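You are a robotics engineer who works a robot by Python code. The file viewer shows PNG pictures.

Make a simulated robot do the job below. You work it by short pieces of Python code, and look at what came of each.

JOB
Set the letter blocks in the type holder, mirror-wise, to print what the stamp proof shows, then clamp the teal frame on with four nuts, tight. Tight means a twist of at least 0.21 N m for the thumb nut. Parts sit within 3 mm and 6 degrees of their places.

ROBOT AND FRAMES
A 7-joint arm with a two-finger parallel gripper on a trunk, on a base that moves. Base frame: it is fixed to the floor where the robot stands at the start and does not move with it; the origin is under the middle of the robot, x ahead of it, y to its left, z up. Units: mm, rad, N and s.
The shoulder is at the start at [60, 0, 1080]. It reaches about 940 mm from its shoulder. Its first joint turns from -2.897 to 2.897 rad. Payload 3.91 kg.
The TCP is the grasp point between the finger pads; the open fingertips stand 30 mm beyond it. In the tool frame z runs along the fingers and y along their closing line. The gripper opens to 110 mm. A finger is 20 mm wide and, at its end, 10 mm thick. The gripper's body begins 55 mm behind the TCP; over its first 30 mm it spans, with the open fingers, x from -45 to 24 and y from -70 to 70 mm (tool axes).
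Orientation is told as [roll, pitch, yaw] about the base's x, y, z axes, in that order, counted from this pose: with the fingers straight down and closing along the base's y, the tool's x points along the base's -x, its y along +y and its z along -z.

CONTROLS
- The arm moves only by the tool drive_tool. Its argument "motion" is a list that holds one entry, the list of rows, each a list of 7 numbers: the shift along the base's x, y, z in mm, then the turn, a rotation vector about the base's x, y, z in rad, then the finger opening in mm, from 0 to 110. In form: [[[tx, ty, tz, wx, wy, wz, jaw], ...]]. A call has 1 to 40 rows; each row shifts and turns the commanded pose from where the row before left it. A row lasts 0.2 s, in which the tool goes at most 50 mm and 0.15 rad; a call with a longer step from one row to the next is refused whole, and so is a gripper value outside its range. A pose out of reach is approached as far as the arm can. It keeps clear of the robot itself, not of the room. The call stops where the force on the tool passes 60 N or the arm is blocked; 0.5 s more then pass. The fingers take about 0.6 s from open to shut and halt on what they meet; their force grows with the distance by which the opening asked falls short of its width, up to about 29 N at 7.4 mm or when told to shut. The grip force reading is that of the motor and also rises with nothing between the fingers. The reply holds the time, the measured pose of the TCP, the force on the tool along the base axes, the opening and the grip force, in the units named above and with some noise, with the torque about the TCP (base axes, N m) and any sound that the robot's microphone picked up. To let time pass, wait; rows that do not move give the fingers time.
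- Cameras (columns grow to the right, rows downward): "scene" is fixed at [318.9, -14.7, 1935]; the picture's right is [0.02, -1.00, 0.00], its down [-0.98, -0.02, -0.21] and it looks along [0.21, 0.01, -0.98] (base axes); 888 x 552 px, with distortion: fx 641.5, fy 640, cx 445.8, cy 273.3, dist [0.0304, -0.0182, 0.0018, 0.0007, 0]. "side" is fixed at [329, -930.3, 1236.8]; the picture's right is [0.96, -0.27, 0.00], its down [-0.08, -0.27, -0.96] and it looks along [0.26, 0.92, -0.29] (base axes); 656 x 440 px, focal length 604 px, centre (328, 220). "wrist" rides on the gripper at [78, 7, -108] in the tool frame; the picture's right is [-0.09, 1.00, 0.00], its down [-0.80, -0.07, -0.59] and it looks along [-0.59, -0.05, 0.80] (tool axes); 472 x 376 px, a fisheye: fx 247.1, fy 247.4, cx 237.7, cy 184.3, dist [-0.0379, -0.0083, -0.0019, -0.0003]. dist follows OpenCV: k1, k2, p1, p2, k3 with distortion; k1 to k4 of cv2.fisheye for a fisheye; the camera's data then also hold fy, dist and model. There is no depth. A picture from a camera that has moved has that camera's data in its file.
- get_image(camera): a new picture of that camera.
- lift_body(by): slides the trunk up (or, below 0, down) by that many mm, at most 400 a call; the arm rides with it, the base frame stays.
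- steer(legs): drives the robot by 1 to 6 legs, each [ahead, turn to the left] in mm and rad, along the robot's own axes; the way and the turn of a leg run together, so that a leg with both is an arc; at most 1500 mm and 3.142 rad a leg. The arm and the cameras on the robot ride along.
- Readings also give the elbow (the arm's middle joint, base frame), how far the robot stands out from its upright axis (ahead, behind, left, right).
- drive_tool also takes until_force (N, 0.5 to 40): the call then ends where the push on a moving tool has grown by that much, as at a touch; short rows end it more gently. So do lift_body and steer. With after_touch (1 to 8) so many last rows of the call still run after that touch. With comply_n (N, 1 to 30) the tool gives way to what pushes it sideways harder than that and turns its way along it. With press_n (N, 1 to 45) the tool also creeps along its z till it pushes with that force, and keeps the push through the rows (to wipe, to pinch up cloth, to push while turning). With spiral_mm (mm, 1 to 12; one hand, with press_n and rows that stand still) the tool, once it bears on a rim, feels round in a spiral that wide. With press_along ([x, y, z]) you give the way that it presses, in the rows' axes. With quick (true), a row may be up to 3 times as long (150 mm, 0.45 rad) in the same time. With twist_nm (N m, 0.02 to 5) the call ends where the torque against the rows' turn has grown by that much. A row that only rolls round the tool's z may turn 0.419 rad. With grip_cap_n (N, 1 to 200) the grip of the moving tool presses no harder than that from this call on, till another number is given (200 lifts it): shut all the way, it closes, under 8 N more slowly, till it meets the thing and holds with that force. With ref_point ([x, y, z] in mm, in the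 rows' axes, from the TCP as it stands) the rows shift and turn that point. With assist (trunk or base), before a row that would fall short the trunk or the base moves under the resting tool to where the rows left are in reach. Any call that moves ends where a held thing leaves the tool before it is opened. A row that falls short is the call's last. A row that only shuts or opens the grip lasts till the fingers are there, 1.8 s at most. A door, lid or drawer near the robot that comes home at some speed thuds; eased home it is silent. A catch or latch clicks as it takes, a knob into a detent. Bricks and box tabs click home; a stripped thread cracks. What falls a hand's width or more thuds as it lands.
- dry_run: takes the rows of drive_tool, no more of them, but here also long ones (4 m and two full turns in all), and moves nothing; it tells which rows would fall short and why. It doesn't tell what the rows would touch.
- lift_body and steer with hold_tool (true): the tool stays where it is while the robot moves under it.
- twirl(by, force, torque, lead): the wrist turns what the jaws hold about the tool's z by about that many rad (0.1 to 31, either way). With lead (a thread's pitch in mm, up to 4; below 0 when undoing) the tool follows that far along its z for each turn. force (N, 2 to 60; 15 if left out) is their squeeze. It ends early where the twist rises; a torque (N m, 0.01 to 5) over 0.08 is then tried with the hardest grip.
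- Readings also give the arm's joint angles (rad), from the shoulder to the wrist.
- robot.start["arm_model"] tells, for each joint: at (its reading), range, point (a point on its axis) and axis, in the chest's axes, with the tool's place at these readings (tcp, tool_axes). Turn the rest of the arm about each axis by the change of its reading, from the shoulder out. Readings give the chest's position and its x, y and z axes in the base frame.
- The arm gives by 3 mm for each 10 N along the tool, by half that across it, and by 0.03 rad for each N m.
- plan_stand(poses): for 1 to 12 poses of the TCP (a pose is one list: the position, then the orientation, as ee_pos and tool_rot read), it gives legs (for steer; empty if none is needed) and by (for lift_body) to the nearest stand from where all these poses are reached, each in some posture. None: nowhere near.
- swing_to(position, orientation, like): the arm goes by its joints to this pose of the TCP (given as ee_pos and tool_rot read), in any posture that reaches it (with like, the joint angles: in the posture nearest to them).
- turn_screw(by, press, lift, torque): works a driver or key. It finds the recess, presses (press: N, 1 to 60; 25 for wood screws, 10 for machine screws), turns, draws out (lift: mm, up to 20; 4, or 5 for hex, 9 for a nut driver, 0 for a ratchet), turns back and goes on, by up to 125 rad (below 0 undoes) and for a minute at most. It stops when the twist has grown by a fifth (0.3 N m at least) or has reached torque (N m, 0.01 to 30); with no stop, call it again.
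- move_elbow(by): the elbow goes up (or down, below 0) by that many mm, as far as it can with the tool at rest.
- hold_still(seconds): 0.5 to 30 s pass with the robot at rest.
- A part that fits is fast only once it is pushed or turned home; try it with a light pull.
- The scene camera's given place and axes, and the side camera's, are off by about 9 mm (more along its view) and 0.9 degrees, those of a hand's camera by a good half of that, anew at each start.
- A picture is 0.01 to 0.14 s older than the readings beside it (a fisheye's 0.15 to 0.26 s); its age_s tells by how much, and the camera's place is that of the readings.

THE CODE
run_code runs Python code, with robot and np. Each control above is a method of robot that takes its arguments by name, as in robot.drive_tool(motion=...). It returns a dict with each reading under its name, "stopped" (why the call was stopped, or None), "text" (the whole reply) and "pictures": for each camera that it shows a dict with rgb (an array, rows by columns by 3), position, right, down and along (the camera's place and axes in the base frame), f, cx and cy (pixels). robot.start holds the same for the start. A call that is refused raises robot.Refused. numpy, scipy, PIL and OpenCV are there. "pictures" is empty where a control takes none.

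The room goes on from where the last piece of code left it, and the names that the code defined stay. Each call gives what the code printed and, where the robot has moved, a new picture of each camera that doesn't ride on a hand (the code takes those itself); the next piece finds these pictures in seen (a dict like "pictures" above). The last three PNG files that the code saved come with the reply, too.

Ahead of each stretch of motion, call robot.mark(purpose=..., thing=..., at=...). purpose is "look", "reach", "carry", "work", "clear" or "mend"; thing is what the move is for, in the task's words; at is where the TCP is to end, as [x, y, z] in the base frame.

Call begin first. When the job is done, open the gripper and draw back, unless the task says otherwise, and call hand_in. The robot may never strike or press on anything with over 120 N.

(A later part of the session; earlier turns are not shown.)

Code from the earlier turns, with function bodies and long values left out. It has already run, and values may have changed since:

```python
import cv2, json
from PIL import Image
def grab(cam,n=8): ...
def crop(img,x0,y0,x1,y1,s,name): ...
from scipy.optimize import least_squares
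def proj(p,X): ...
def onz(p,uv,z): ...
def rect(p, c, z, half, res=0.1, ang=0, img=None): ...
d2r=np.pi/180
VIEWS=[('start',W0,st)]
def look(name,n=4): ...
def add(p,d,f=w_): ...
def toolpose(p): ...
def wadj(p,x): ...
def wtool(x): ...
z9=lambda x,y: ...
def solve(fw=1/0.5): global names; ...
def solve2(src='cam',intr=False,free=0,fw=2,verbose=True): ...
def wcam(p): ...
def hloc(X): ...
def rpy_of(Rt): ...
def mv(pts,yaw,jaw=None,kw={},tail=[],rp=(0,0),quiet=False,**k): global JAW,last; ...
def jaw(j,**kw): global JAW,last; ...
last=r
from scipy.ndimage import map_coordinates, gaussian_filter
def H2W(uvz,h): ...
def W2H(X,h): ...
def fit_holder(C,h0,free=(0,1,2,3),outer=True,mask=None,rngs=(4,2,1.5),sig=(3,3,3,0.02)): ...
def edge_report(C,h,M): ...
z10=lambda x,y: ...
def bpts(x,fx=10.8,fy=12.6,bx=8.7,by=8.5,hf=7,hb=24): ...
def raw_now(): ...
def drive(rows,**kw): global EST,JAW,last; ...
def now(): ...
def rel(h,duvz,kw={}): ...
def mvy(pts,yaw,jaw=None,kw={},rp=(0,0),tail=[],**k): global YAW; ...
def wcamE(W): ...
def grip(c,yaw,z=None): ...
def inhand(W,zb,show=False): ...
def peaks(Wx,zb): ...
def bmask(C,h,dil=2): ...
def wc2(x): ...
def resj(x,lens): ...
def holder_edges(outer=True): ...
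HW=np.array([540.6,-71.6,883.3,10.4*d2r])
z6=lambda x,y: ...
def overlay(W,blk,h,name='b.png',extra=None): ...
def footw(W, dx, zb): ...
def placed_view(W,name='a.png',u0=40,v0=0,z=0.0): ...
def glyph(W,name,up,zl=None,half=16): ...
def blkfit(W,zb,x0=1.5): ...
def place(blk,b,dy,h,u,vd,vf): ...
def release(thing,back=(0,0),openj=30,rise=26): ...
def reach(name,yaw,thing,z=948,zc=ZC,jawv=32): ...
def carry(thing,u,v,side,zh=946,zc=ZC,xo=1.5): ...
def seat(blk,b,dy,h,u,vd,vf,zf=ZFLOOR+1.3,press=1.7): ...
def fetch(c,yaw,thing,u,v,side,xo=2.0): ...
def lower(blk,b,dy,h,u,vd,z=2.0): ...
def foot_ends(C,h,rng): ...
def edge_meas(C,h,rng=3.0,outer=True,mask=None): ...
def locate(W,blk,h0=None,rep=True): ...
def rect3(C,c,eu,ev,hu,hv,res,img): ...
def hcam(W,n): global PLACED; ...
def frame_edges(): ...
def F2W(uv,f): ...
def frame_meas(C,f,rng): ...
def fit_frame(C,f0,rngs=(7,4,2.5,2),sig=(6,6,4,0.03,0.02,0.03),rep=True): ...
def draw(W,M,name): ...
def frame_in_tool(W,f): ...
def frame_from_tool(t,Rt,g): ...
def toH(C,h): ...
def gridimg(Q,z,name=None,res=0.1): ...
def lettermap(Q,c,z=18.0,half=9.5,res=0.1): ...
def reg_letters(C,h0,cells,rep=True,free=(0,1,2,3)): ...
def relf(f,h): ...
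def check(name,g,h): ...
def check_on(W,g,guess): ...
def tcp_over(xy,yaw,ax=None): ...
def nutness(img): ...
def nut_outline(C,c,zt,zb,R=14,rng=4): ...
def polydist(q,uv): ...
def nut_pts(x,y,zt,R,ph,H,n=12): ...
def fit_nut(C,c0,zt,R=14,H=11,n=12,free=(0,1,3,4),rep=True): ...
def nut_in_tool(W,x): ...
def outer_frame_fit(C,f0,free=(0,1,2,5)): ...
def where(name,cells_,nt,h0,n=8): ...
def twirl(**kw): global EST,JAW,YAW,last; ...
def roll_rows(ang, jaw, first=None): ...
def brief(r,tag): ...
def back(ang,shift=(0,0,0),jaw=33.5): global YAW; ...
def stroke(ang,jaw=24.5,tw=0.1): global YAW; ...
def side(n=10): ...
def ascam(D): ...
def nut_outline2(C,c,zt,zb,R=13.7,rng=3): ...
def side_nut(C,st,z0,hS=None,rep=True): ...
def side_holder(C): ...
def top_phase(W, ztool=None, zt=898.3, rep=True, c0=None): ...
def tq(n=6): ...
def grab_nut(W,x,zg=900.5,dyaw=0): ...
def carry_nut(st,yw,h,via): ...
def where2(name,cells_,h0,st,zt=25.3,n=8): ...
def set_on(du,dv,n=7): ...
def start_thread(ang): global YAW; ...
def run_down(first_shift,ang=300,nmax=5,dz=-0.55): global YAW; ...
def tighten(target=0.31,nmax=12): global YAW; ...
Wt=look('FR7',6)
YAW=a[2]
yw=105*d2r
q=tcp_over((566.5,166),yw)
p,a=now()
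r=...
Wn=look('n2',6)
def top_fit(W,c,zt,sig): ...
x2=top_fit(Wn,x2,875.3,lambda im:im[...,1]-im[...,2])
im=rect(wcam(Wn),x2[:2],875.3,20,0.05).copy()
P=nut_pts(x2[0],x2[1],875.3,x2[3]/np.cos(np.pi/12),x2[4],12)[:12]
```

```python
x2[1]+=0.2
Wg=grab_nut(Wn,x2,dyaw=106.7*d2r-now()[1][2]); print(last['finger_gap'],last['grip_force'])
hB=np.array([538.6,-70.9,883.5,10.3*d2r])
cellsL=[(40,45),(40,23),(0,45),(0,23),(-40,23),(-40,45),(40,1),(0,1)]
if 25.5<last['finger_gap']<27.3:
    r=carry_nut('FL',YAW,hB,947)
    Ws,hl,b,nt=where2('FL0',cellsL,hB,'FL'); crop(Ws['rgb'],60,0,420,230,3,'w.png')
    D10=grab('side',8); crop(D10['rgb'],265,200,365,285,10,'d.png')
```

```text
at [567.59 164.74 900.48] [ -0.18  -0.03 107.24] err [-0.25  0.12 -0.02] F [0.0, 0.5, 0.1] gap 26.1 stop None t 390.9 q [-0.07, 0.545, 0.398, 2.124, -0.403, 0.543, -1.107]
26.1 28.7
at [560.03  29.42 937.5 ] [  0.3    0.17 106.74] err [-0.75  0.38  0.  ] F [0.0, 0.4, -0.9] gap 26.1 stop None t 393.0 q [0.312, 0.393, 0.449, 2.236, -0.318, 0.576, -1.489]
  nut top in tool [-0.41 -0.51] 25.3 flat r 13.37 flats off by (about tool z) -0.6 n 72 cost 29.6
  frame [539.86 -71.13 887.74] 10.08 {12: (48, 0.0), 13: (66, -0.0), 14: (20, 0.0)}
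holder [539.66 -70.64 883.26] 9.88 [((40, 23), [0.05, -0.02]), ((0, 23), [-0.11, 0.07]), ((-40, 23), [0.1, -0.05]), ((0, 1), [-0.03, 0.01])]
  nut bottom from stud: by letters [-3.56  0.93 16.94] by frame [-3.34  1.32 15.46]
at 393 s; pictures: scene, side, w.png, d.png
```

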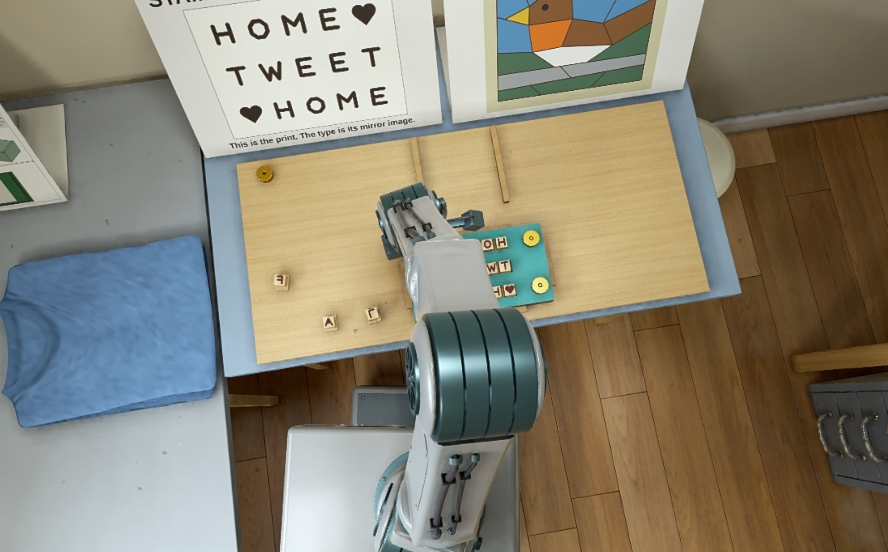

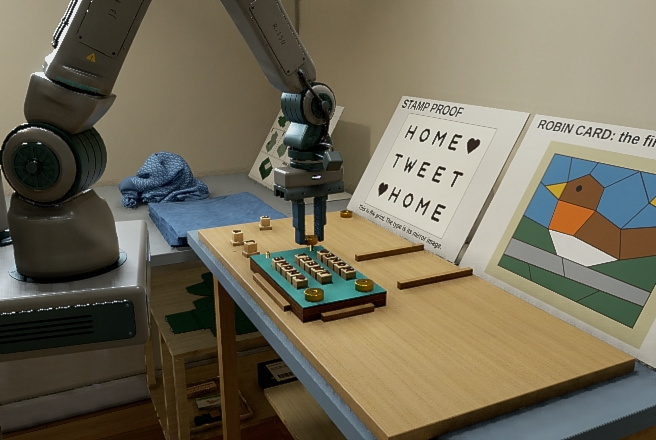

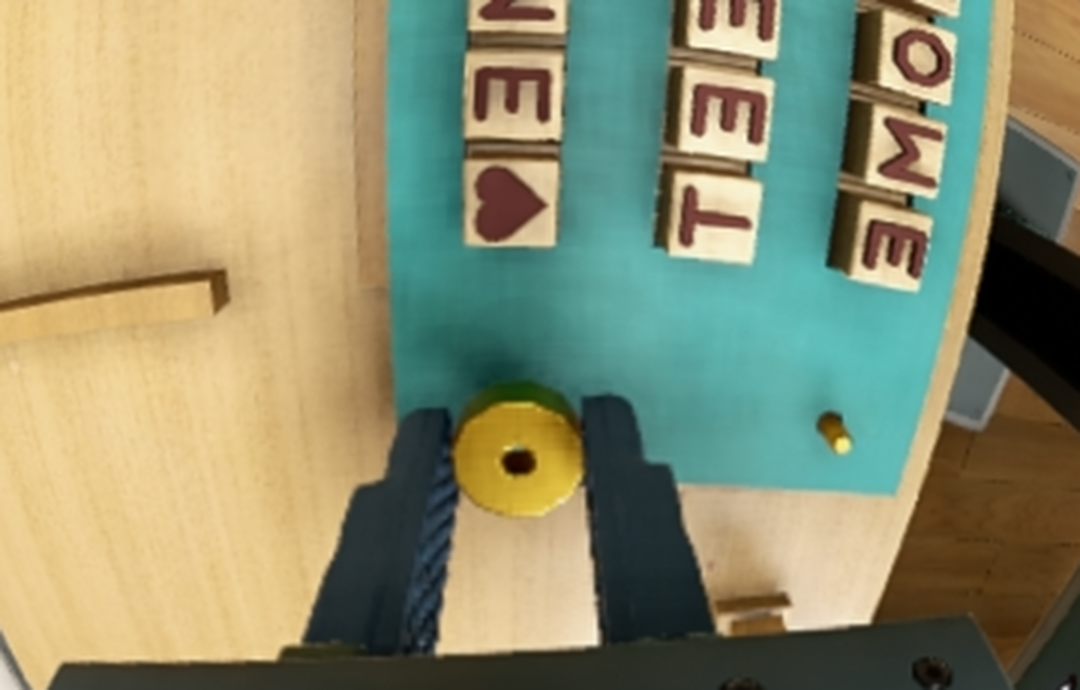

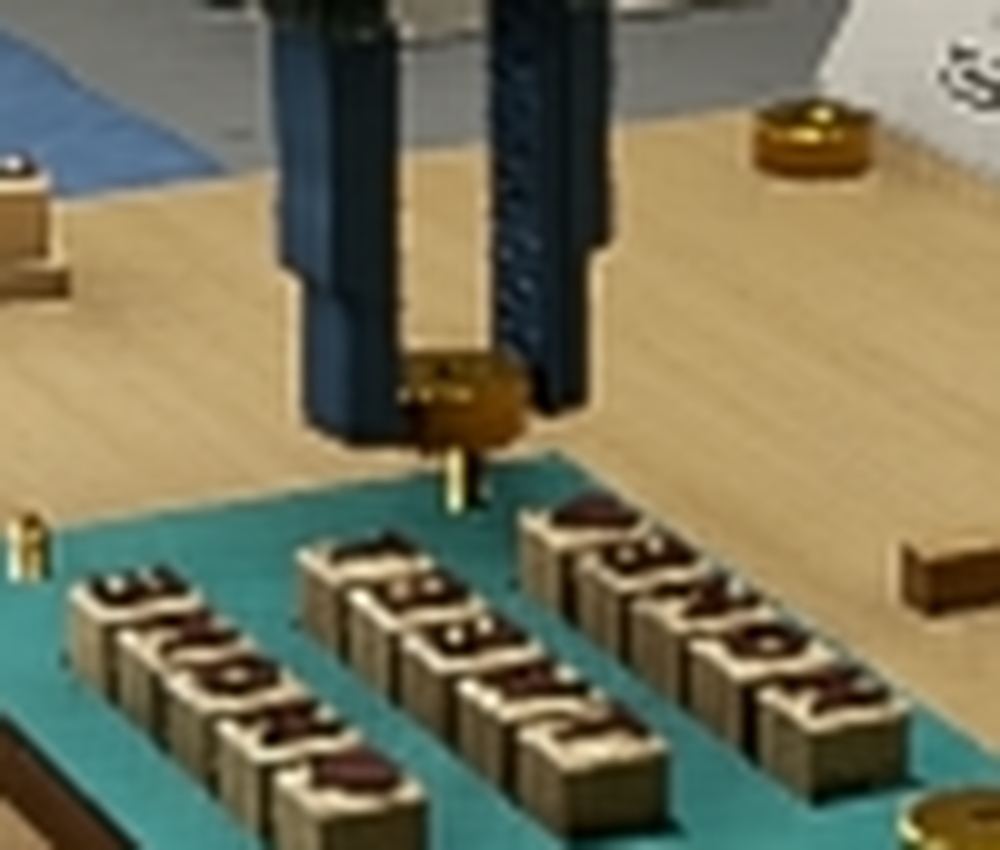

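```python
Q=toH(wcam(Ws),hl); sp=onz(Q,(340.3,147.8),13.5)[0]; print('NL stud top in holder',sp.round(2))
r=rel(HW,[[1.9,-0.6,-0.3],[1.45,-0.45,-1.0]]+[[0,0,-1.3]]*8+[[0,0,0],[0,0,0]],dict(until_force=3)); print(r['ee_pos'],r['contact_force'],r['ft_torque'])
Ws,hl,b,nt=where2('FL1',cellsL,hl,'FL')
D10=grab('side',8); crop(D10['rgb'],265,200,365,285,10,'d.png')
```

```text
NL stud top in holder [-40.87  95.6   13.5 ]
  tcp(uvz) [39.98 94.88 45.34] [  0.26   0.15 106.66] Fuvz [-0.5  0.5  0.3] gap 26.1 stop stopped in row 10: the force on the tool t 395.5
[562.7, 28.4, 928.5] [-0.6, 0.4, 0.3] [0.01, 0.03, -0.01]
  nut top in tool [-0.5  -0.39] 25.3 flat r 13.47 flats off by (about tool z) 0.9 n 82 cost 33.2
  frame [540.34 -71.42 888.4 ] 9.96 {12: (40, 0.02), 13: (67, -0.03), 14: (11, -0.06)}
holder [539.99 -70.79 883.65] 9.73 [((40, 23), [0.05, -0.03]), ((0, 23), [-0.14, 0.03]), ((-40, 23), [0.08, -0.06]), ((0, 1), [-0.01, 0.05])]
  nut bottom from stud: by letters [-0.3   0.22  7.82] by frame [-0.16  0.74  6.07]
at 396 s; pictures: scene, side, d.png
```

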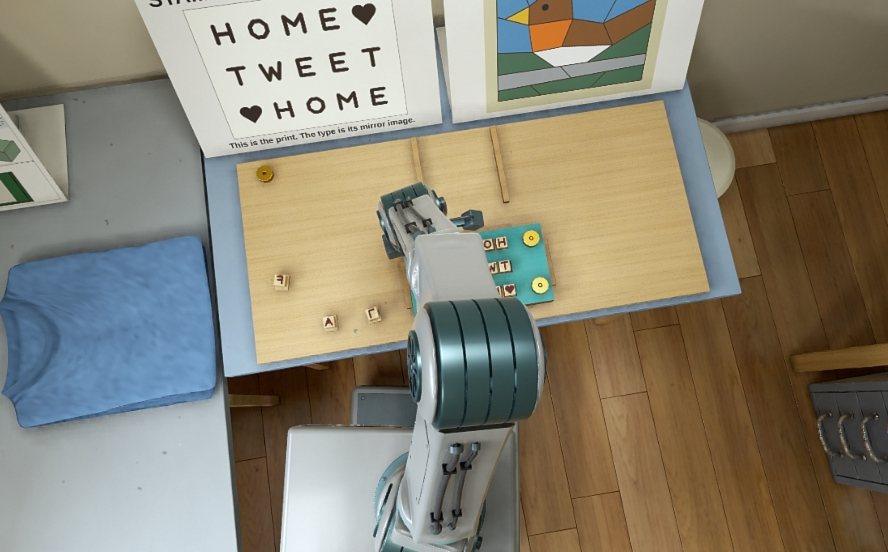

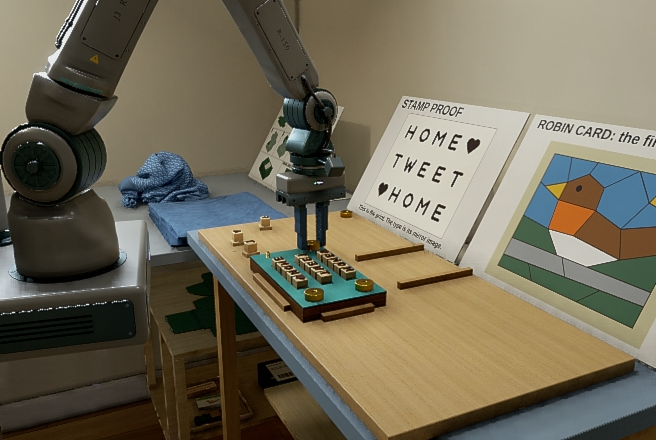

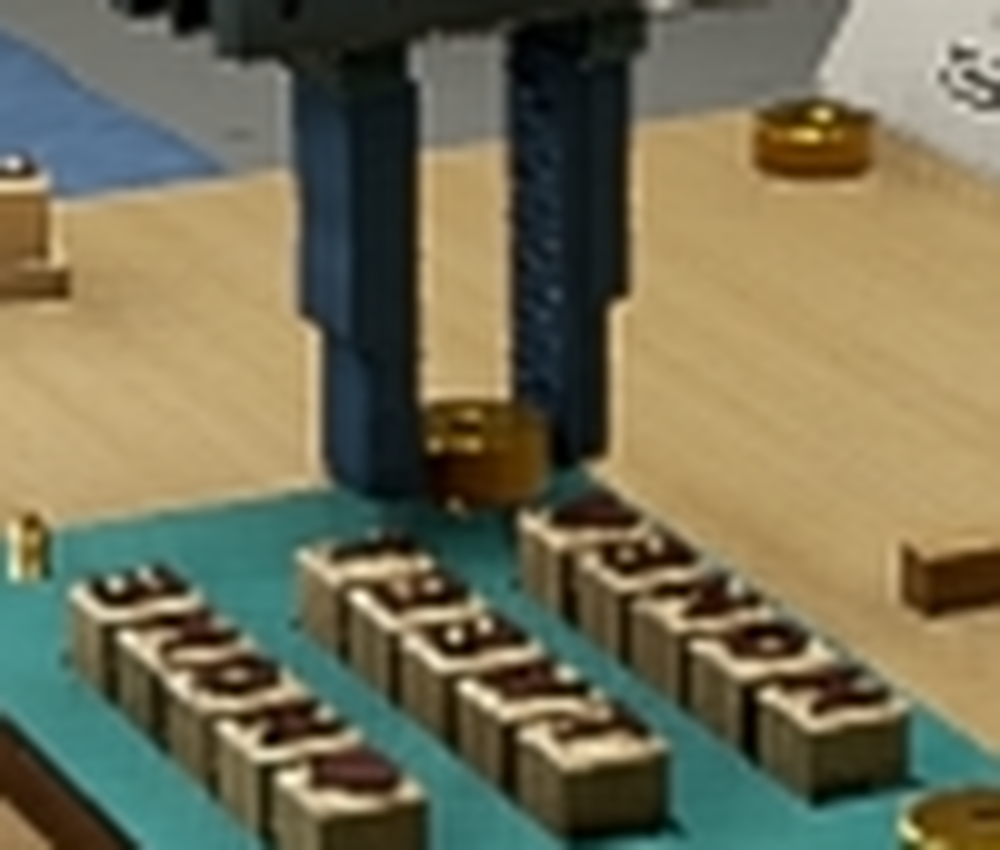

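```python
def start_long(ang):
    global YAW
    p,a=now(); robot.mark(purpose='work',thing='thumb nut',at=[p[0],p[1],924])
    n=int(np.ceil((ang-0.75)/0.38)); seq=[0.2,0.3]+[(ang-0.75)/n]*n+[0.25]
    r=drive([[0,0,0,0,0,-w,0] for w in seq]+[[0,0,0,0,0,0,0]],press_n=3,twist_nm=0.1); YAW-=ang; brief(r,'start'); return r
r=start_long(270*d2r)
if not r['stopped']:
    F=np.array(r.get('mean force') or r['contact_force']); sh=np.clip(F[:2]*0.15,-1,1)
    r=run_down((sh[0],sh[1],0.0),nmax=3,dz=-0.6)
    if not r['stopped']:
        r=back(300*d2r,(0,0,-0.6)); brief(r,'back  '); r=stroke(195*d2r,tw=0.08)
Wt=look('FL2',4); top_phase(Wt,25.3); crop(Wt['rgb'],150,70,330,230,5,'w.png')
```

```text
start 398.8 [562.5, 29.2, 926.8] -163.2 F [-2.6, -3.6, -0.6] T [-0.02, -0.03, 0.04] gap 26.1 28.7 q -0.703 2.377 
back   402.3 [563.9, 30.4, 926.8] 137.3 F [0.9, -0.9, -0.2] T [0.02, 0.03, -0.03] gap 33.3 0.0 q 0.422 -1.887 
stroke 406.4 [562.3, 29.6, 926.5] -163.4 F [0.0, -0.5, 0.3] T [0.04, 0.02, -0.01] gap 26.7 7.4 q -0.696 2.389 
back   410.2 [562.8, 28.5, 927.3] 136.8 F [0.0, 0.8, 1.2] T [-0.01, 0.0, -0.02] gap 33.9 0.0 q 0.431 -1.881 
stroke 413.8 [562.4, 27.4, 926.1] -163.4 F [-1.0, -0.8, 0.3] T [-0.03, 0.01, 0.06] gap 26.5 8.7 q -0.686 2.391 
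back   418.2 [564.8, 28.6, 924.7] 137.1 F [0.3, -0.3, -0.2] T [-0.02, -0.01, 0.03] gap 33.9 0.2 q 0.435 -1.873 
stroke 422.6 [564.8, 29.1, 924.3] -163.3 F [-1.1, -2.5, 0.1] T [-0.06, -0.01, 0.0] gap 26.8 9.0 q -0.686 2.386 
back   427.0 [565.1, 28.3, 923.3] 136.9 F [-0.3, 0.3, -1.2] T [0.02, 0.01, -0.04] gap 33.7 0.0 q 0.436 -1.873 
stroke 429.9 [563.4, 28.0, 923.4] -58.4 F [-1.3, -1.1, -0.3] T [-0.04, 0.02, 0.02] gap 26.9 8.5 q -0.3 0.899 
  nut top in tool [-0.33 -0.54] 25.3 flat r 13.73 flats off by (about tool z) 1.7 n 116 cost 81.8
at 430 s; pictures: scene, side, w.png
```

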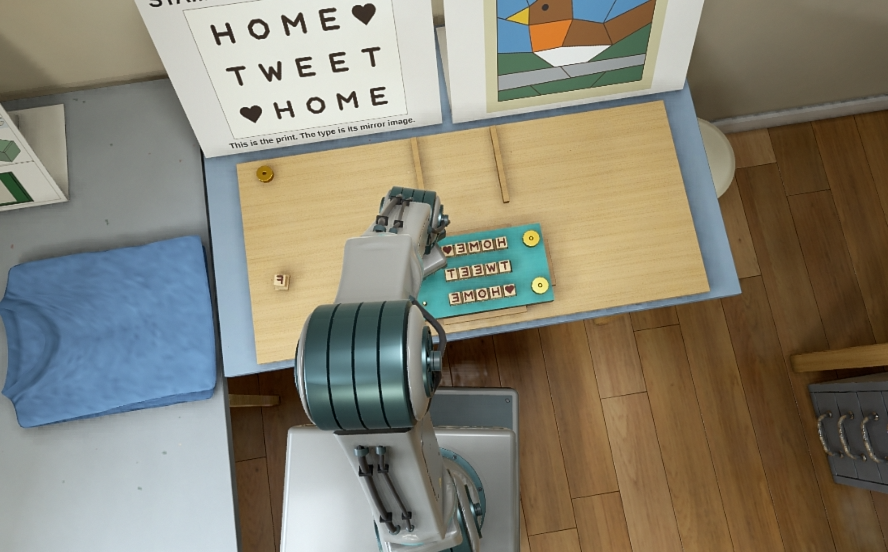

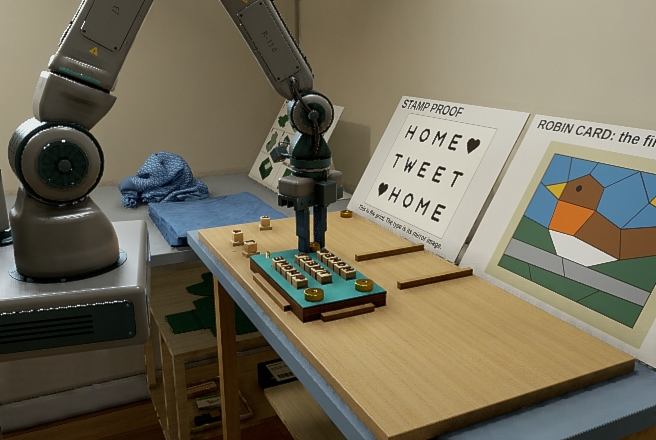

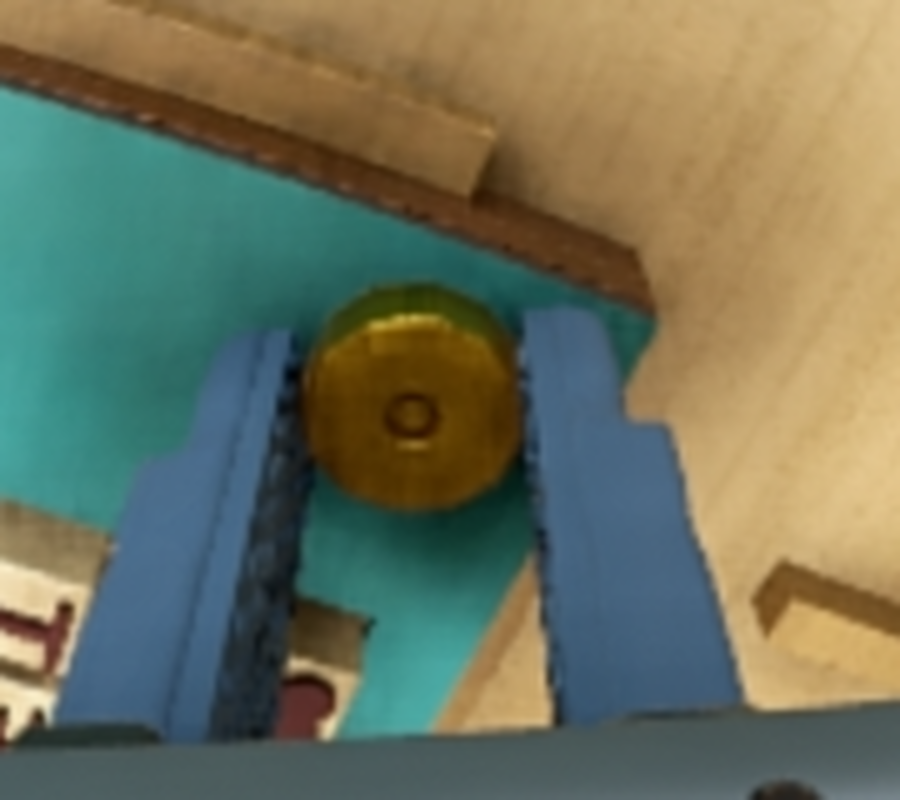

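```python
def seat_and_tighten(maxang=115):
    global YAW
    n=int(maxang*d2r/0.07)
    r=drive([[0,0,0,0,0,0,0]]+[[0,0,0,0,0,-0.07,0]]*n,twist_nm=0.1); brief(r,'seat')
    if r['stopped']:
        T=r['ft_torque'][2]
        for i in range(8):
            a=0.04 if T<0.17 else 0.02
            r=drive([[0,0,0,0,0,-a,0]]*3); brief(r,'step'); T=r['ft_torque'][2]
            if T>=0.33 or r['stopped']: break
            if i>=2:
                W=look('t',3); nt,ph=top_phase(W,25.3)
                if ph<-6*d2r: break
    YAW=now()[1][2]; return r
r=seat_and_tighten()
Wt=look('FL3',6); top_phase(Wt,25.3); crop(Wt['rgb'],150,70,330,230,5,'w.png')
```

```text
seat 435.0 [563.0, 28.1, 923.2] -133.4 F [-1.0, -1.4, -0.3] T [-0.01, 0.05, -0.09] gap 26.2 28.0 q -0.581 1.962 stopped in row 21: the torque grew by the amount asked; the commanded pose is now the measured one
step 435.9 [563.0, 28.1, 923.2] -139.5 F [-0.3, 1.8, -0.5] T [0.0, 0.02, 0.17] gap 26.2 27.2 q -0.602 2.044 
step 437.4 [563.0, 28.1, 923.2] -143.5 F [-1.0, -1.0, -1.4] T [0.06, 0.02, 0.16] gap 26.2 28.2 q -0.62 2.103 
step 438.3 [563.4, 28.3, 923.8] -149.8 F [0.2, -1.4, -0.2] T [-0.01, 0.04, 0.34] gap 26.6 28.5 q -0.639 2.189 
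  nut top in tool [-0.58 -0.66] 25.3 flat r 13.52 flats off by (about tool z) -4.0 n 93 cost 42.3
at 438 s; pictures: scene, side, w.png
```

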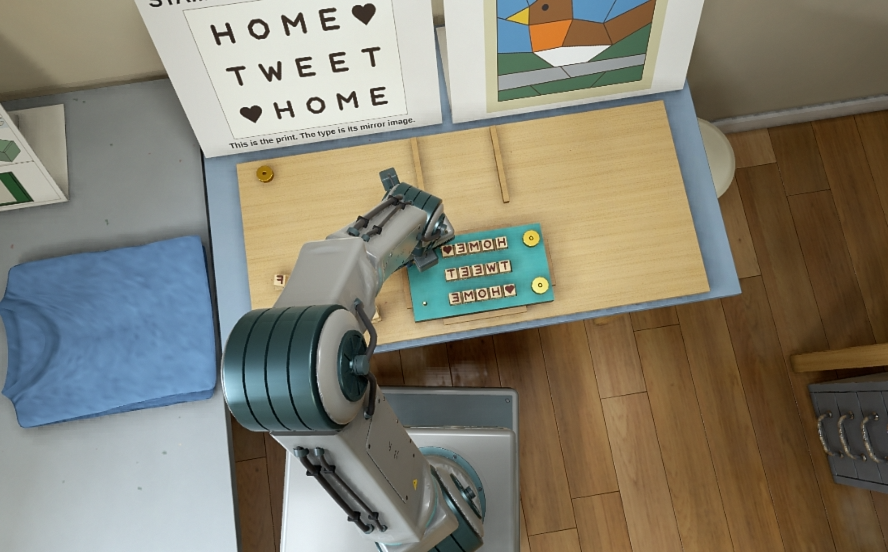

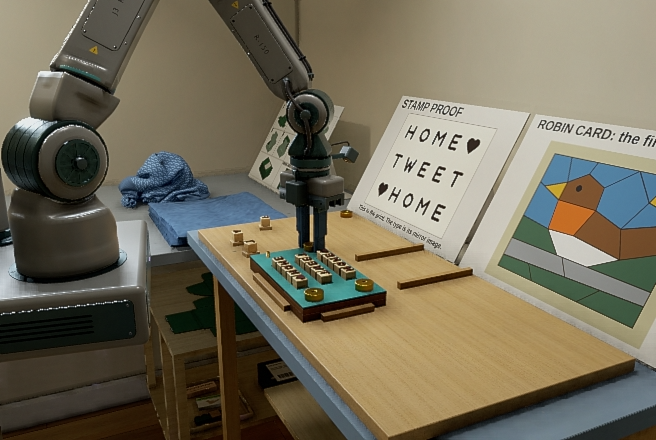

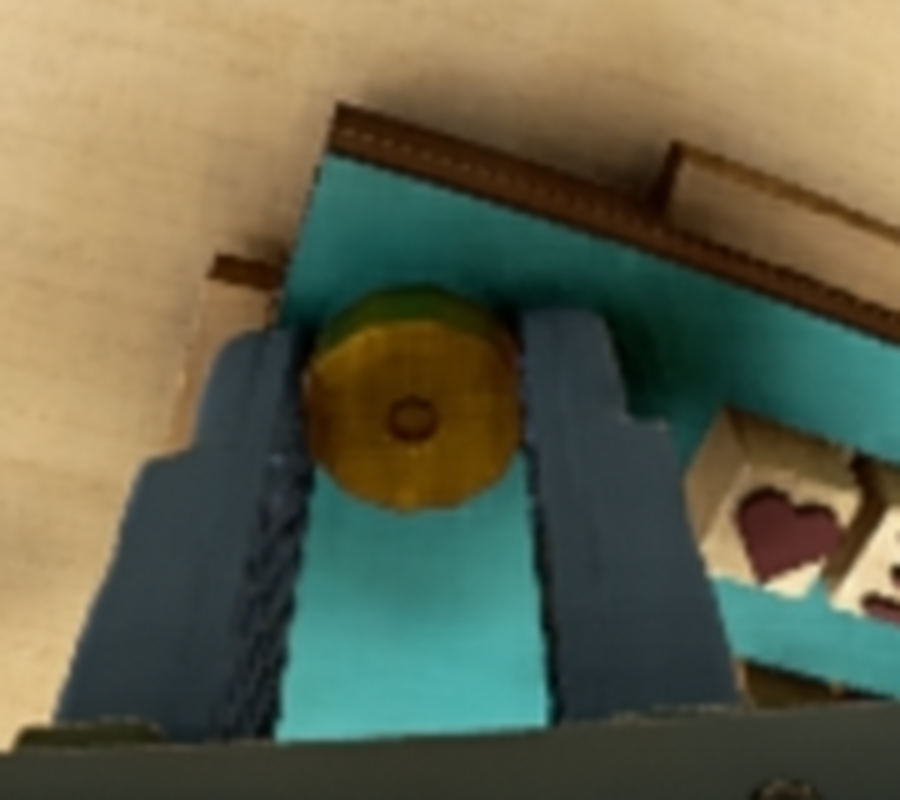

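```python
r=drive([[0,0,0,0,0,-0.015,0]]*2); brief(r,'step'); YAW=now()[1][2]
Wt=look('FL4',6); top_phase(Wt,25.3)
# look for the last nut in earlier wrist pictures
for nm,W,rr_ in VIEWS:
    C=wcam(W); X=np.array([[705.7,295.4,875.2]]); uv=proj(C,X)[0]; d=np.linalg.norm(X[0]-C['position'])
    if d<330 and 15<uv[0]<457 and 15<uv[1]<195 and np.hypot(uv[0]-237,uv[1]-184)<235: print(nm,uv.round(0),round(d))
```

```text
step 438.8 [563.4, 28.2, 923.7] -151.4 F [-1.1, -0.7, -0.4] T [0.04, 0.07, 0.34] gap 26.6 28.2 q -0.644 2.21 
  nut top in tool [-0.79 -0.76] 25.3 flat r 13.55 flats off by (about tool z) -4.4 n 100 cost 34.9
hover E1 [ 26. 132.] 307
hover H1 [171.  43.] 186
hover Hrt1 [347.  79.] 200
gripped [371.  95.] 170
at 439 s; pictures: scene, side
```

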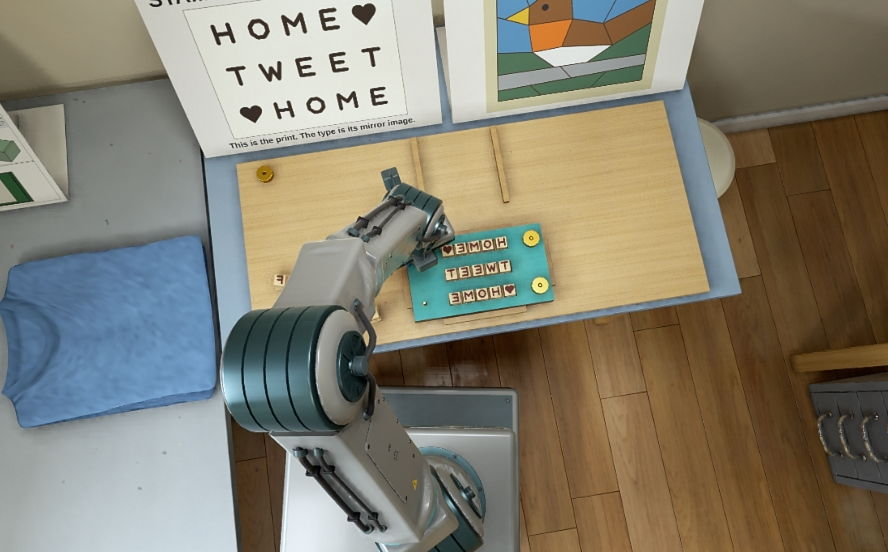

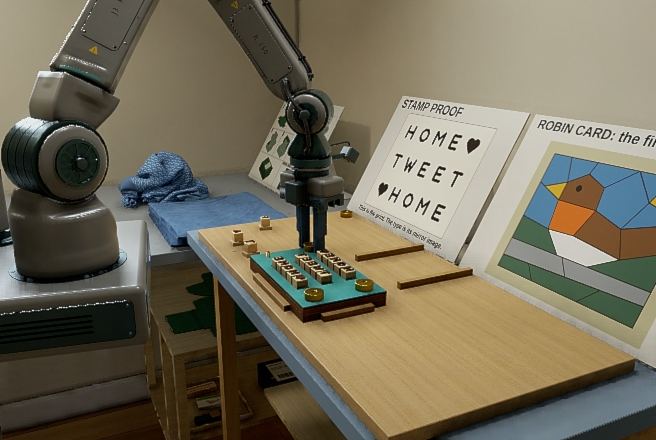

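```python
ims=[]
for nm,W,rr_ in VIEWS:
    if nm in('hover H1','hover Hrt1','gripped') and np.linalg.norm(np.array([705.7,295.4,875.2])-wcam(W)['position'])<230:
        x1,_=fit_nut(wcam(W),(705.7,295.4),875.3,H=12); ims.append(rect(wcam(W),x1[:2],875.3,22,0.08))
Image.fromarray(np.hstack(ims)).save('a.png')
S=grab('scene',3); D=grab('side',3); crop(S['rgb'],130,0,460,200,3,'s.png'); crop(D['rgb'],320,80,560,280,4,'d.png')
```

```text
nut [707.88 295.33 875.3 ] R 13.96 flat dir 8.5 H 12.0 n 118 cost 100.6
  nut [708.57 294.67 875.3 ] R 13.99 flat dir 8.7 H 12.0 n 111 cost 80.3
  nut [708.55 294.34 875.3 ] R 13.75 flat dir 8.5 H 12.0 n 128 cost 110.9
at 439 s; pictures: a.png, s.png, d.png
```

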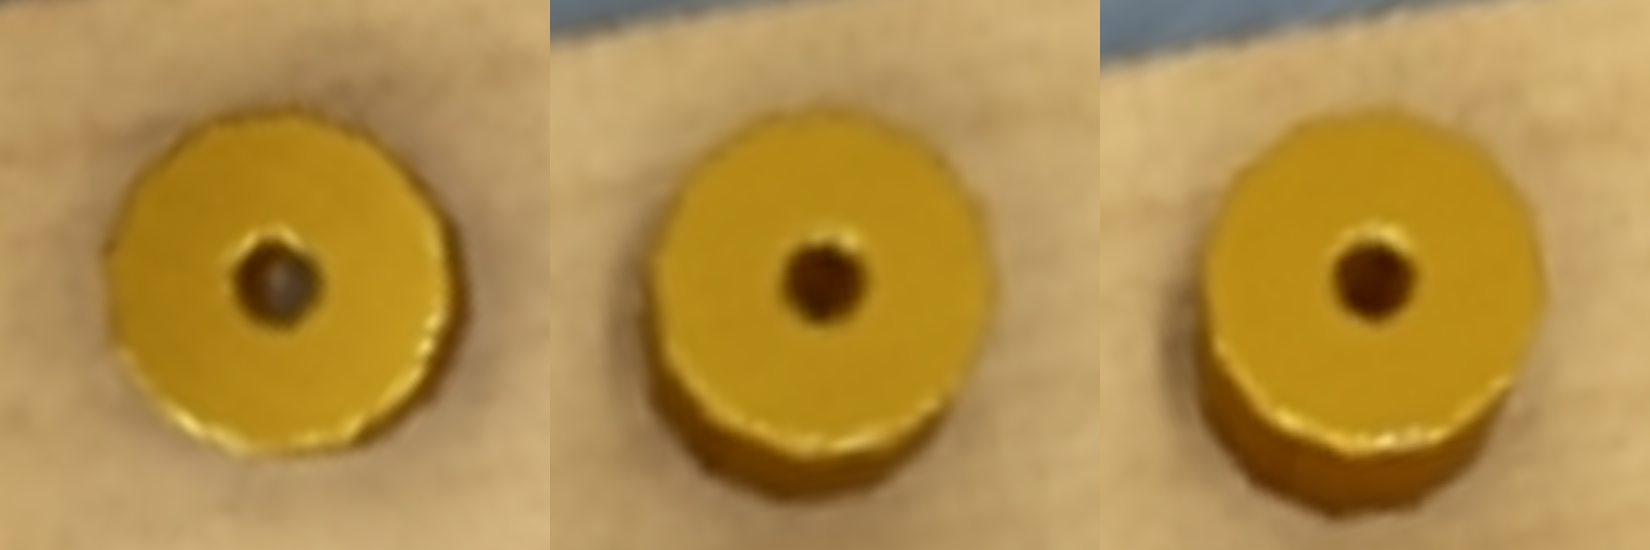

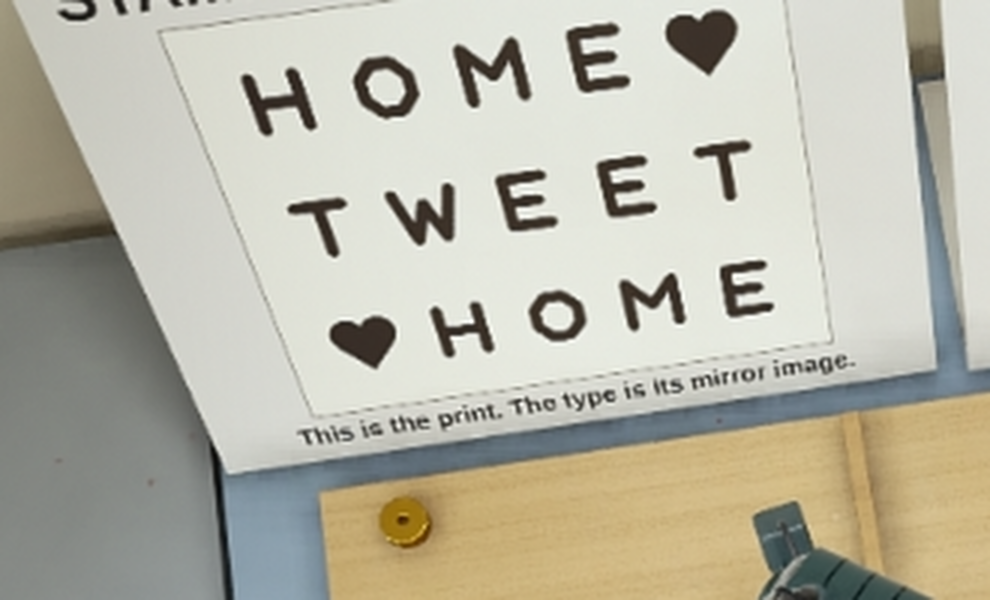

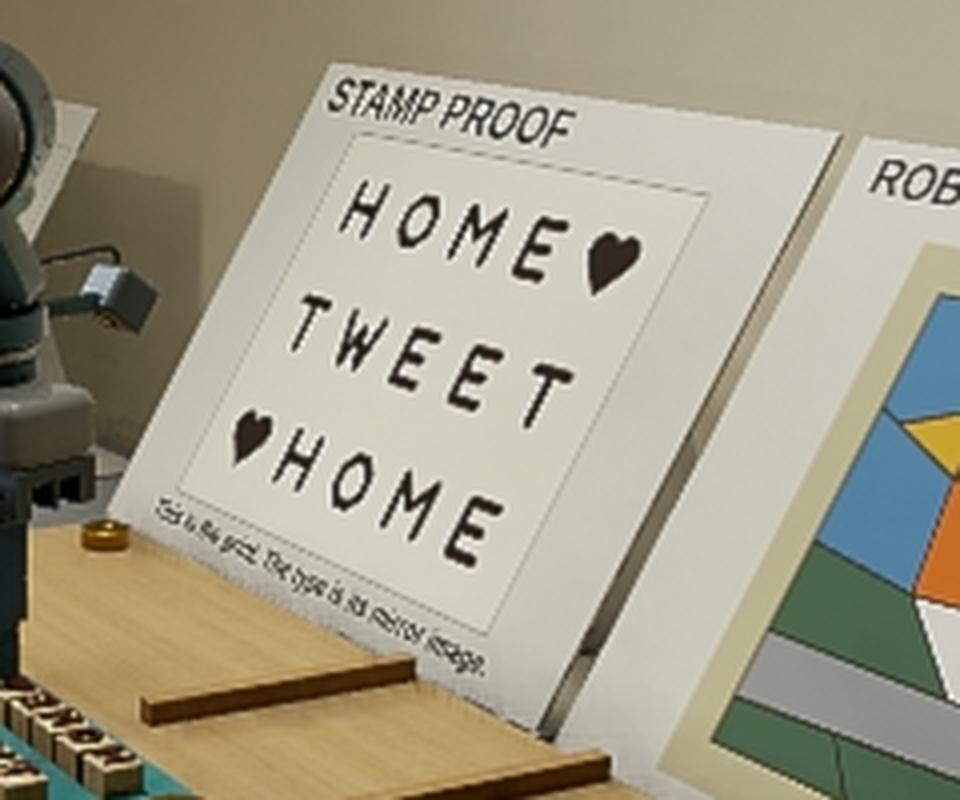

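```python
p,a=now(); YAW=a[2]; robot.mark(purpose='clear',thing='thumb nut',at=[p[0],p[1],p[2]+24])
r=drive([[0,0,0,0,0,0,36],[0,0,7,0,0,0,36],[0,0,17,0,0,0,36]])
yw=8.6*d2r; q=tcp_over((708.0,295.0),yw); p,a=now()
robot.mark(purpose='reach',thing='thumb nut',at=[q[0],q[1],900.5])
r=mvy([p+[12,28,5],np.array([q[0]-40,q[1]-70,948]),np.array([q[0]-4,q[1]-7,930]),np.array([q[0],q[1],917])],yw,jaw=38,tail=[[0,0,0,0,0,0,38]]*3,vmax=40)
Wn=look('n1',6); crop(Wn['rgb'],150,70,330,230,5,'w.png'); x1,_=fit_nut(wcam(Wn),(708,295),875.3,H=12); print(nut_in_tool(Wn,x1))
x1b=top_fit(Wn,x1,875.3,lambda im:im[...,1]-im[...,2]); print(nut_in_tool(Wn,x1b))
```

```text
at [707.31 295.88 916.91] [-0.15  0.09  8.52] err [ 0.16  0.6  -0.09] F [-0.1, 0.0, 0.2] gap 37.5 stop None t 445.9 q [-0.494, 0.836, 0.026, 1.395, -0.026, 0.915, 0.379]
  nut [708.79 294.   875.3 ] R 13.83 flat dir 8.5 H 12.0 n 126 cost 310.1
[-0.92124351 -2.71366815 41.76221316]
  top [708.18 294.05] r 13.6 flat dir 8.7 cost 62.2
[-0.32636159 -2.57790315 41.76309805]
at 446 s; pictures: scene, side, w.png
```

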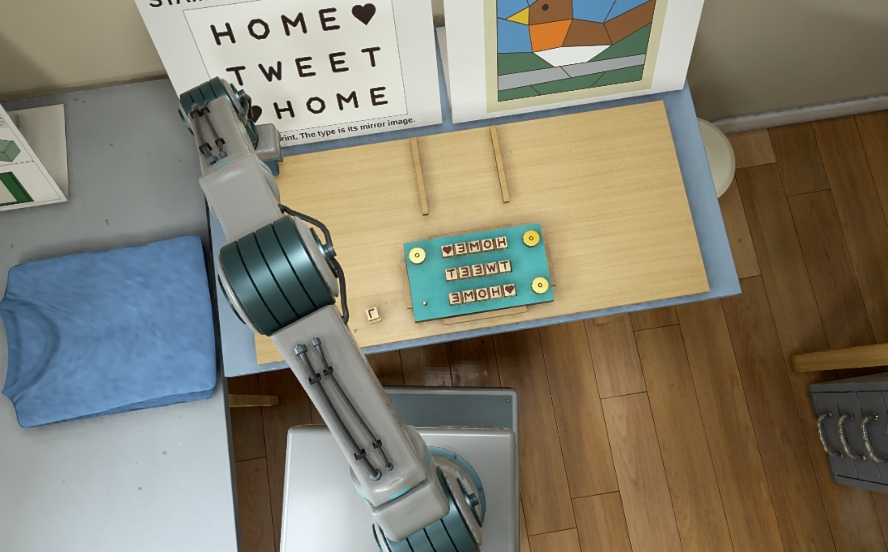

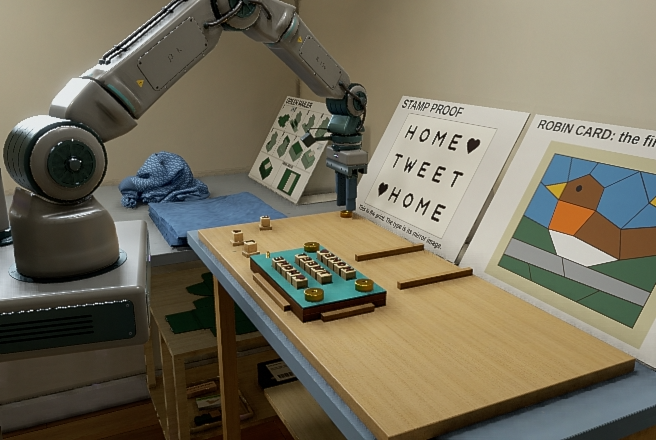

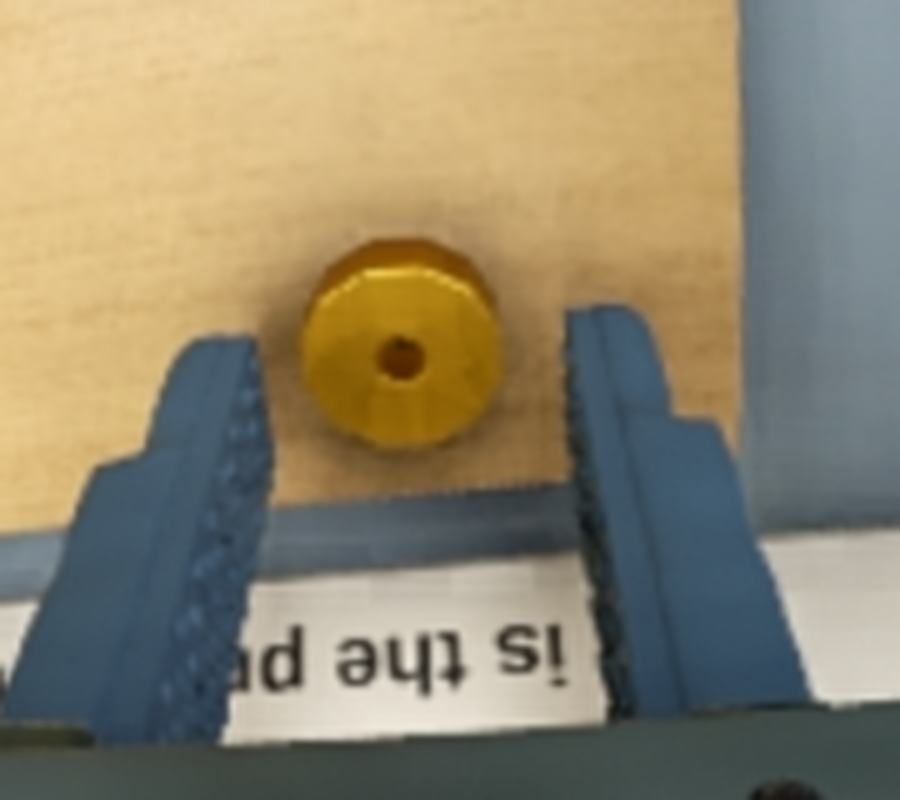

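```python
xm=x1b.copy(); xm[:2]=0.5*(x1[:2]+x1b[:2])
Wg=grab_nut(Wn,xm); print(last['finger_gap'],last['grip_force'])
hB=np.array([539.8,-71.2,883.5,9.9*d2r])
if 25.5<last['finger_gap']<27.3:
    r=carry_nut('NL',106.7*d2r,hB,948)
    Ws,hl,b,nt=where2('NL0',cellsL,hB,'NL'); crop(Ws['rgb'],60,0,420,230,3,'w.png')
    D10=grab('side',8); crop(D10['rgb'],225,200,325,285,10,'d.png')
```

```text
at [707.5  293.88 900.61] [-0.17  0.16  8.52] err [-0.01  0.24  0.11] F [-0.1, -0.2, 0.0] gap 26.1 stop None t 447.4 q [-0.492, 0.857, 0.024, 1.401, -0.026, 0.887, 0.377]
26.1 28.4
at [483.75  15.24 937.04] [ -0.1   -0.05 106.87] err [-0.12  0.42 -0.46] F [-0.6, 0.2, 0.5] gap 26.1 stop None t 450.9 q [0.375, 0.248, 0.459, 2.473, -0.25, 0.456, -1.569]
  nut top in tool [-0.46 -0.37] 25.3 flat r 13.36 flats off by (about tool z) 1.0 n 74 cost 24.8
  frame [540.09 -70.28 888.24] 9.95 {12: (62, 0.01), 13: (44, 0.01), 14: (23, -0.01)}
holder [539.92 -69.69 883.56] 9.74 [((40, 23), [-0.01, -0.03]), ((0, 23), [0.07, 0.06]), ((-40, 23), [-0.01, -0.02]), ((-40, 45), [-0.07, -0.01]), ((40, 1), [-0.16, -0.06]), ((0, 1), [0.3, 0.04])]
  nut bottom from stud: by letters [-0.42  0.03 15.82] by frame [-0.15  0.78 14.14]
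at 451 s; pictures: scene, side, w.png, d.png
```

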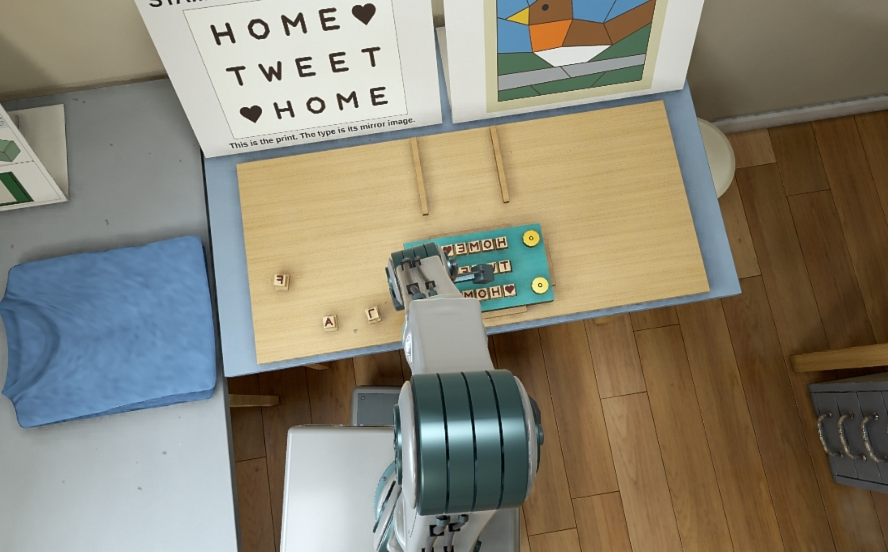

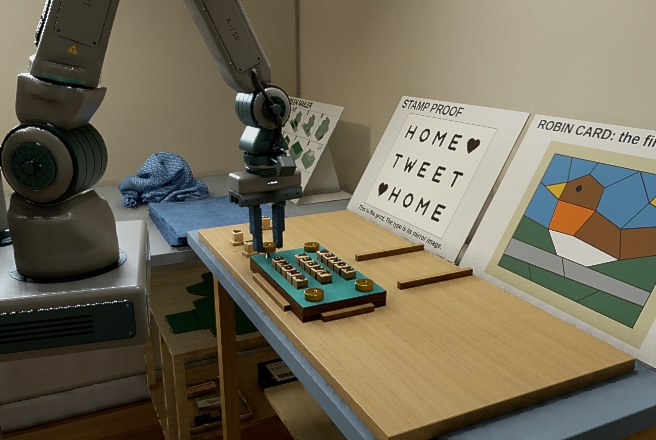

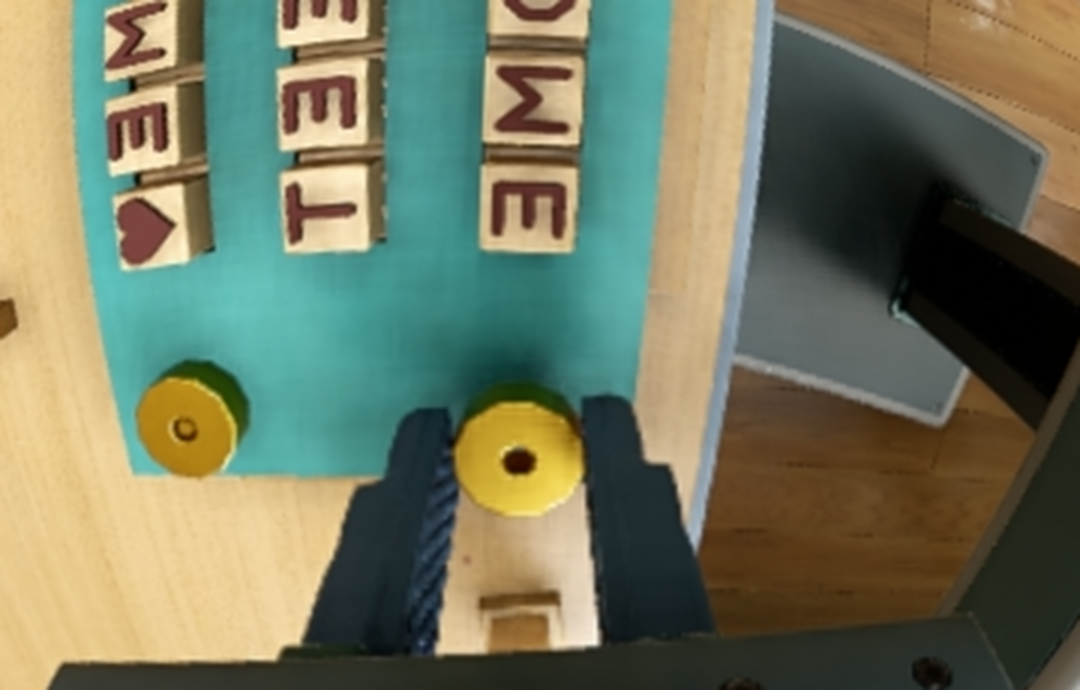

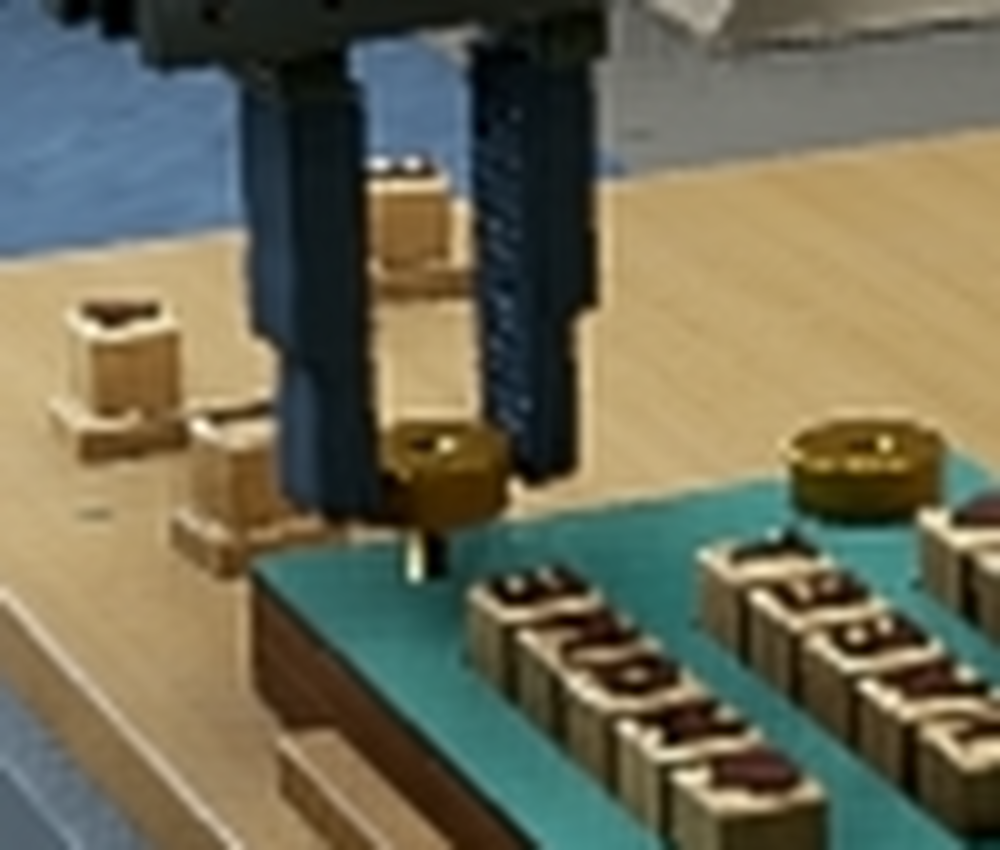

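```python
r=set_on(0.0,0.1,n=8); print(r['ee_pos'],r['contact_force'],r['ft_torque'])
rows=roll_rows(-270*d2r,0)+roll_rows(300*d2r,33)
print(robot.dry_run(motion=[[list(map(float,x)) for x in rows]])['text'])
Ws,hl,b,nt=where2('NL1',cellsL,hl,'NL')
```

```text
tcp(uvz) [-41.2   95.52  45.67] [ -0.2    0.03 106.82] Fuvz [ 0.1 -0.3 -3.5] gap 26.1 stop stopped in row 8: the force on the tool  t 452.9
[483.8, 15.0, 928.7] [0.2, -0.3, -3.5] [-0.04, -0.05, 0.01]
every row is in reach
  nut top in tool [-0.44 -0.39] 25.3 flat r 13.34 flats off by (about tool z) -1.1 n 86 cost 22.3
  frame [538.98 -71.08 887.98] 10.38 {12: (63, 0.0), 13: (41, 0.01), 14: (20, -0.01)}
holder [538.8  -70.37 883.47] 10.12 [((40, 23), [-0.01, -0.03]), ((0, 23), [0.12, 0.04]), ((-40, 23), [-0.01, -0.01]), ((-40, 45), [-0.1, -0.02]), ((40, 1), [-0.17, -0.06]), ((0, 1), [0.33, 0.05])]
  nut bottom from stud: by letters [-0.68 -0.88  8.46] by frame [-0.29  0.03  6.96]
at 453 s; pictures: scene, side
```

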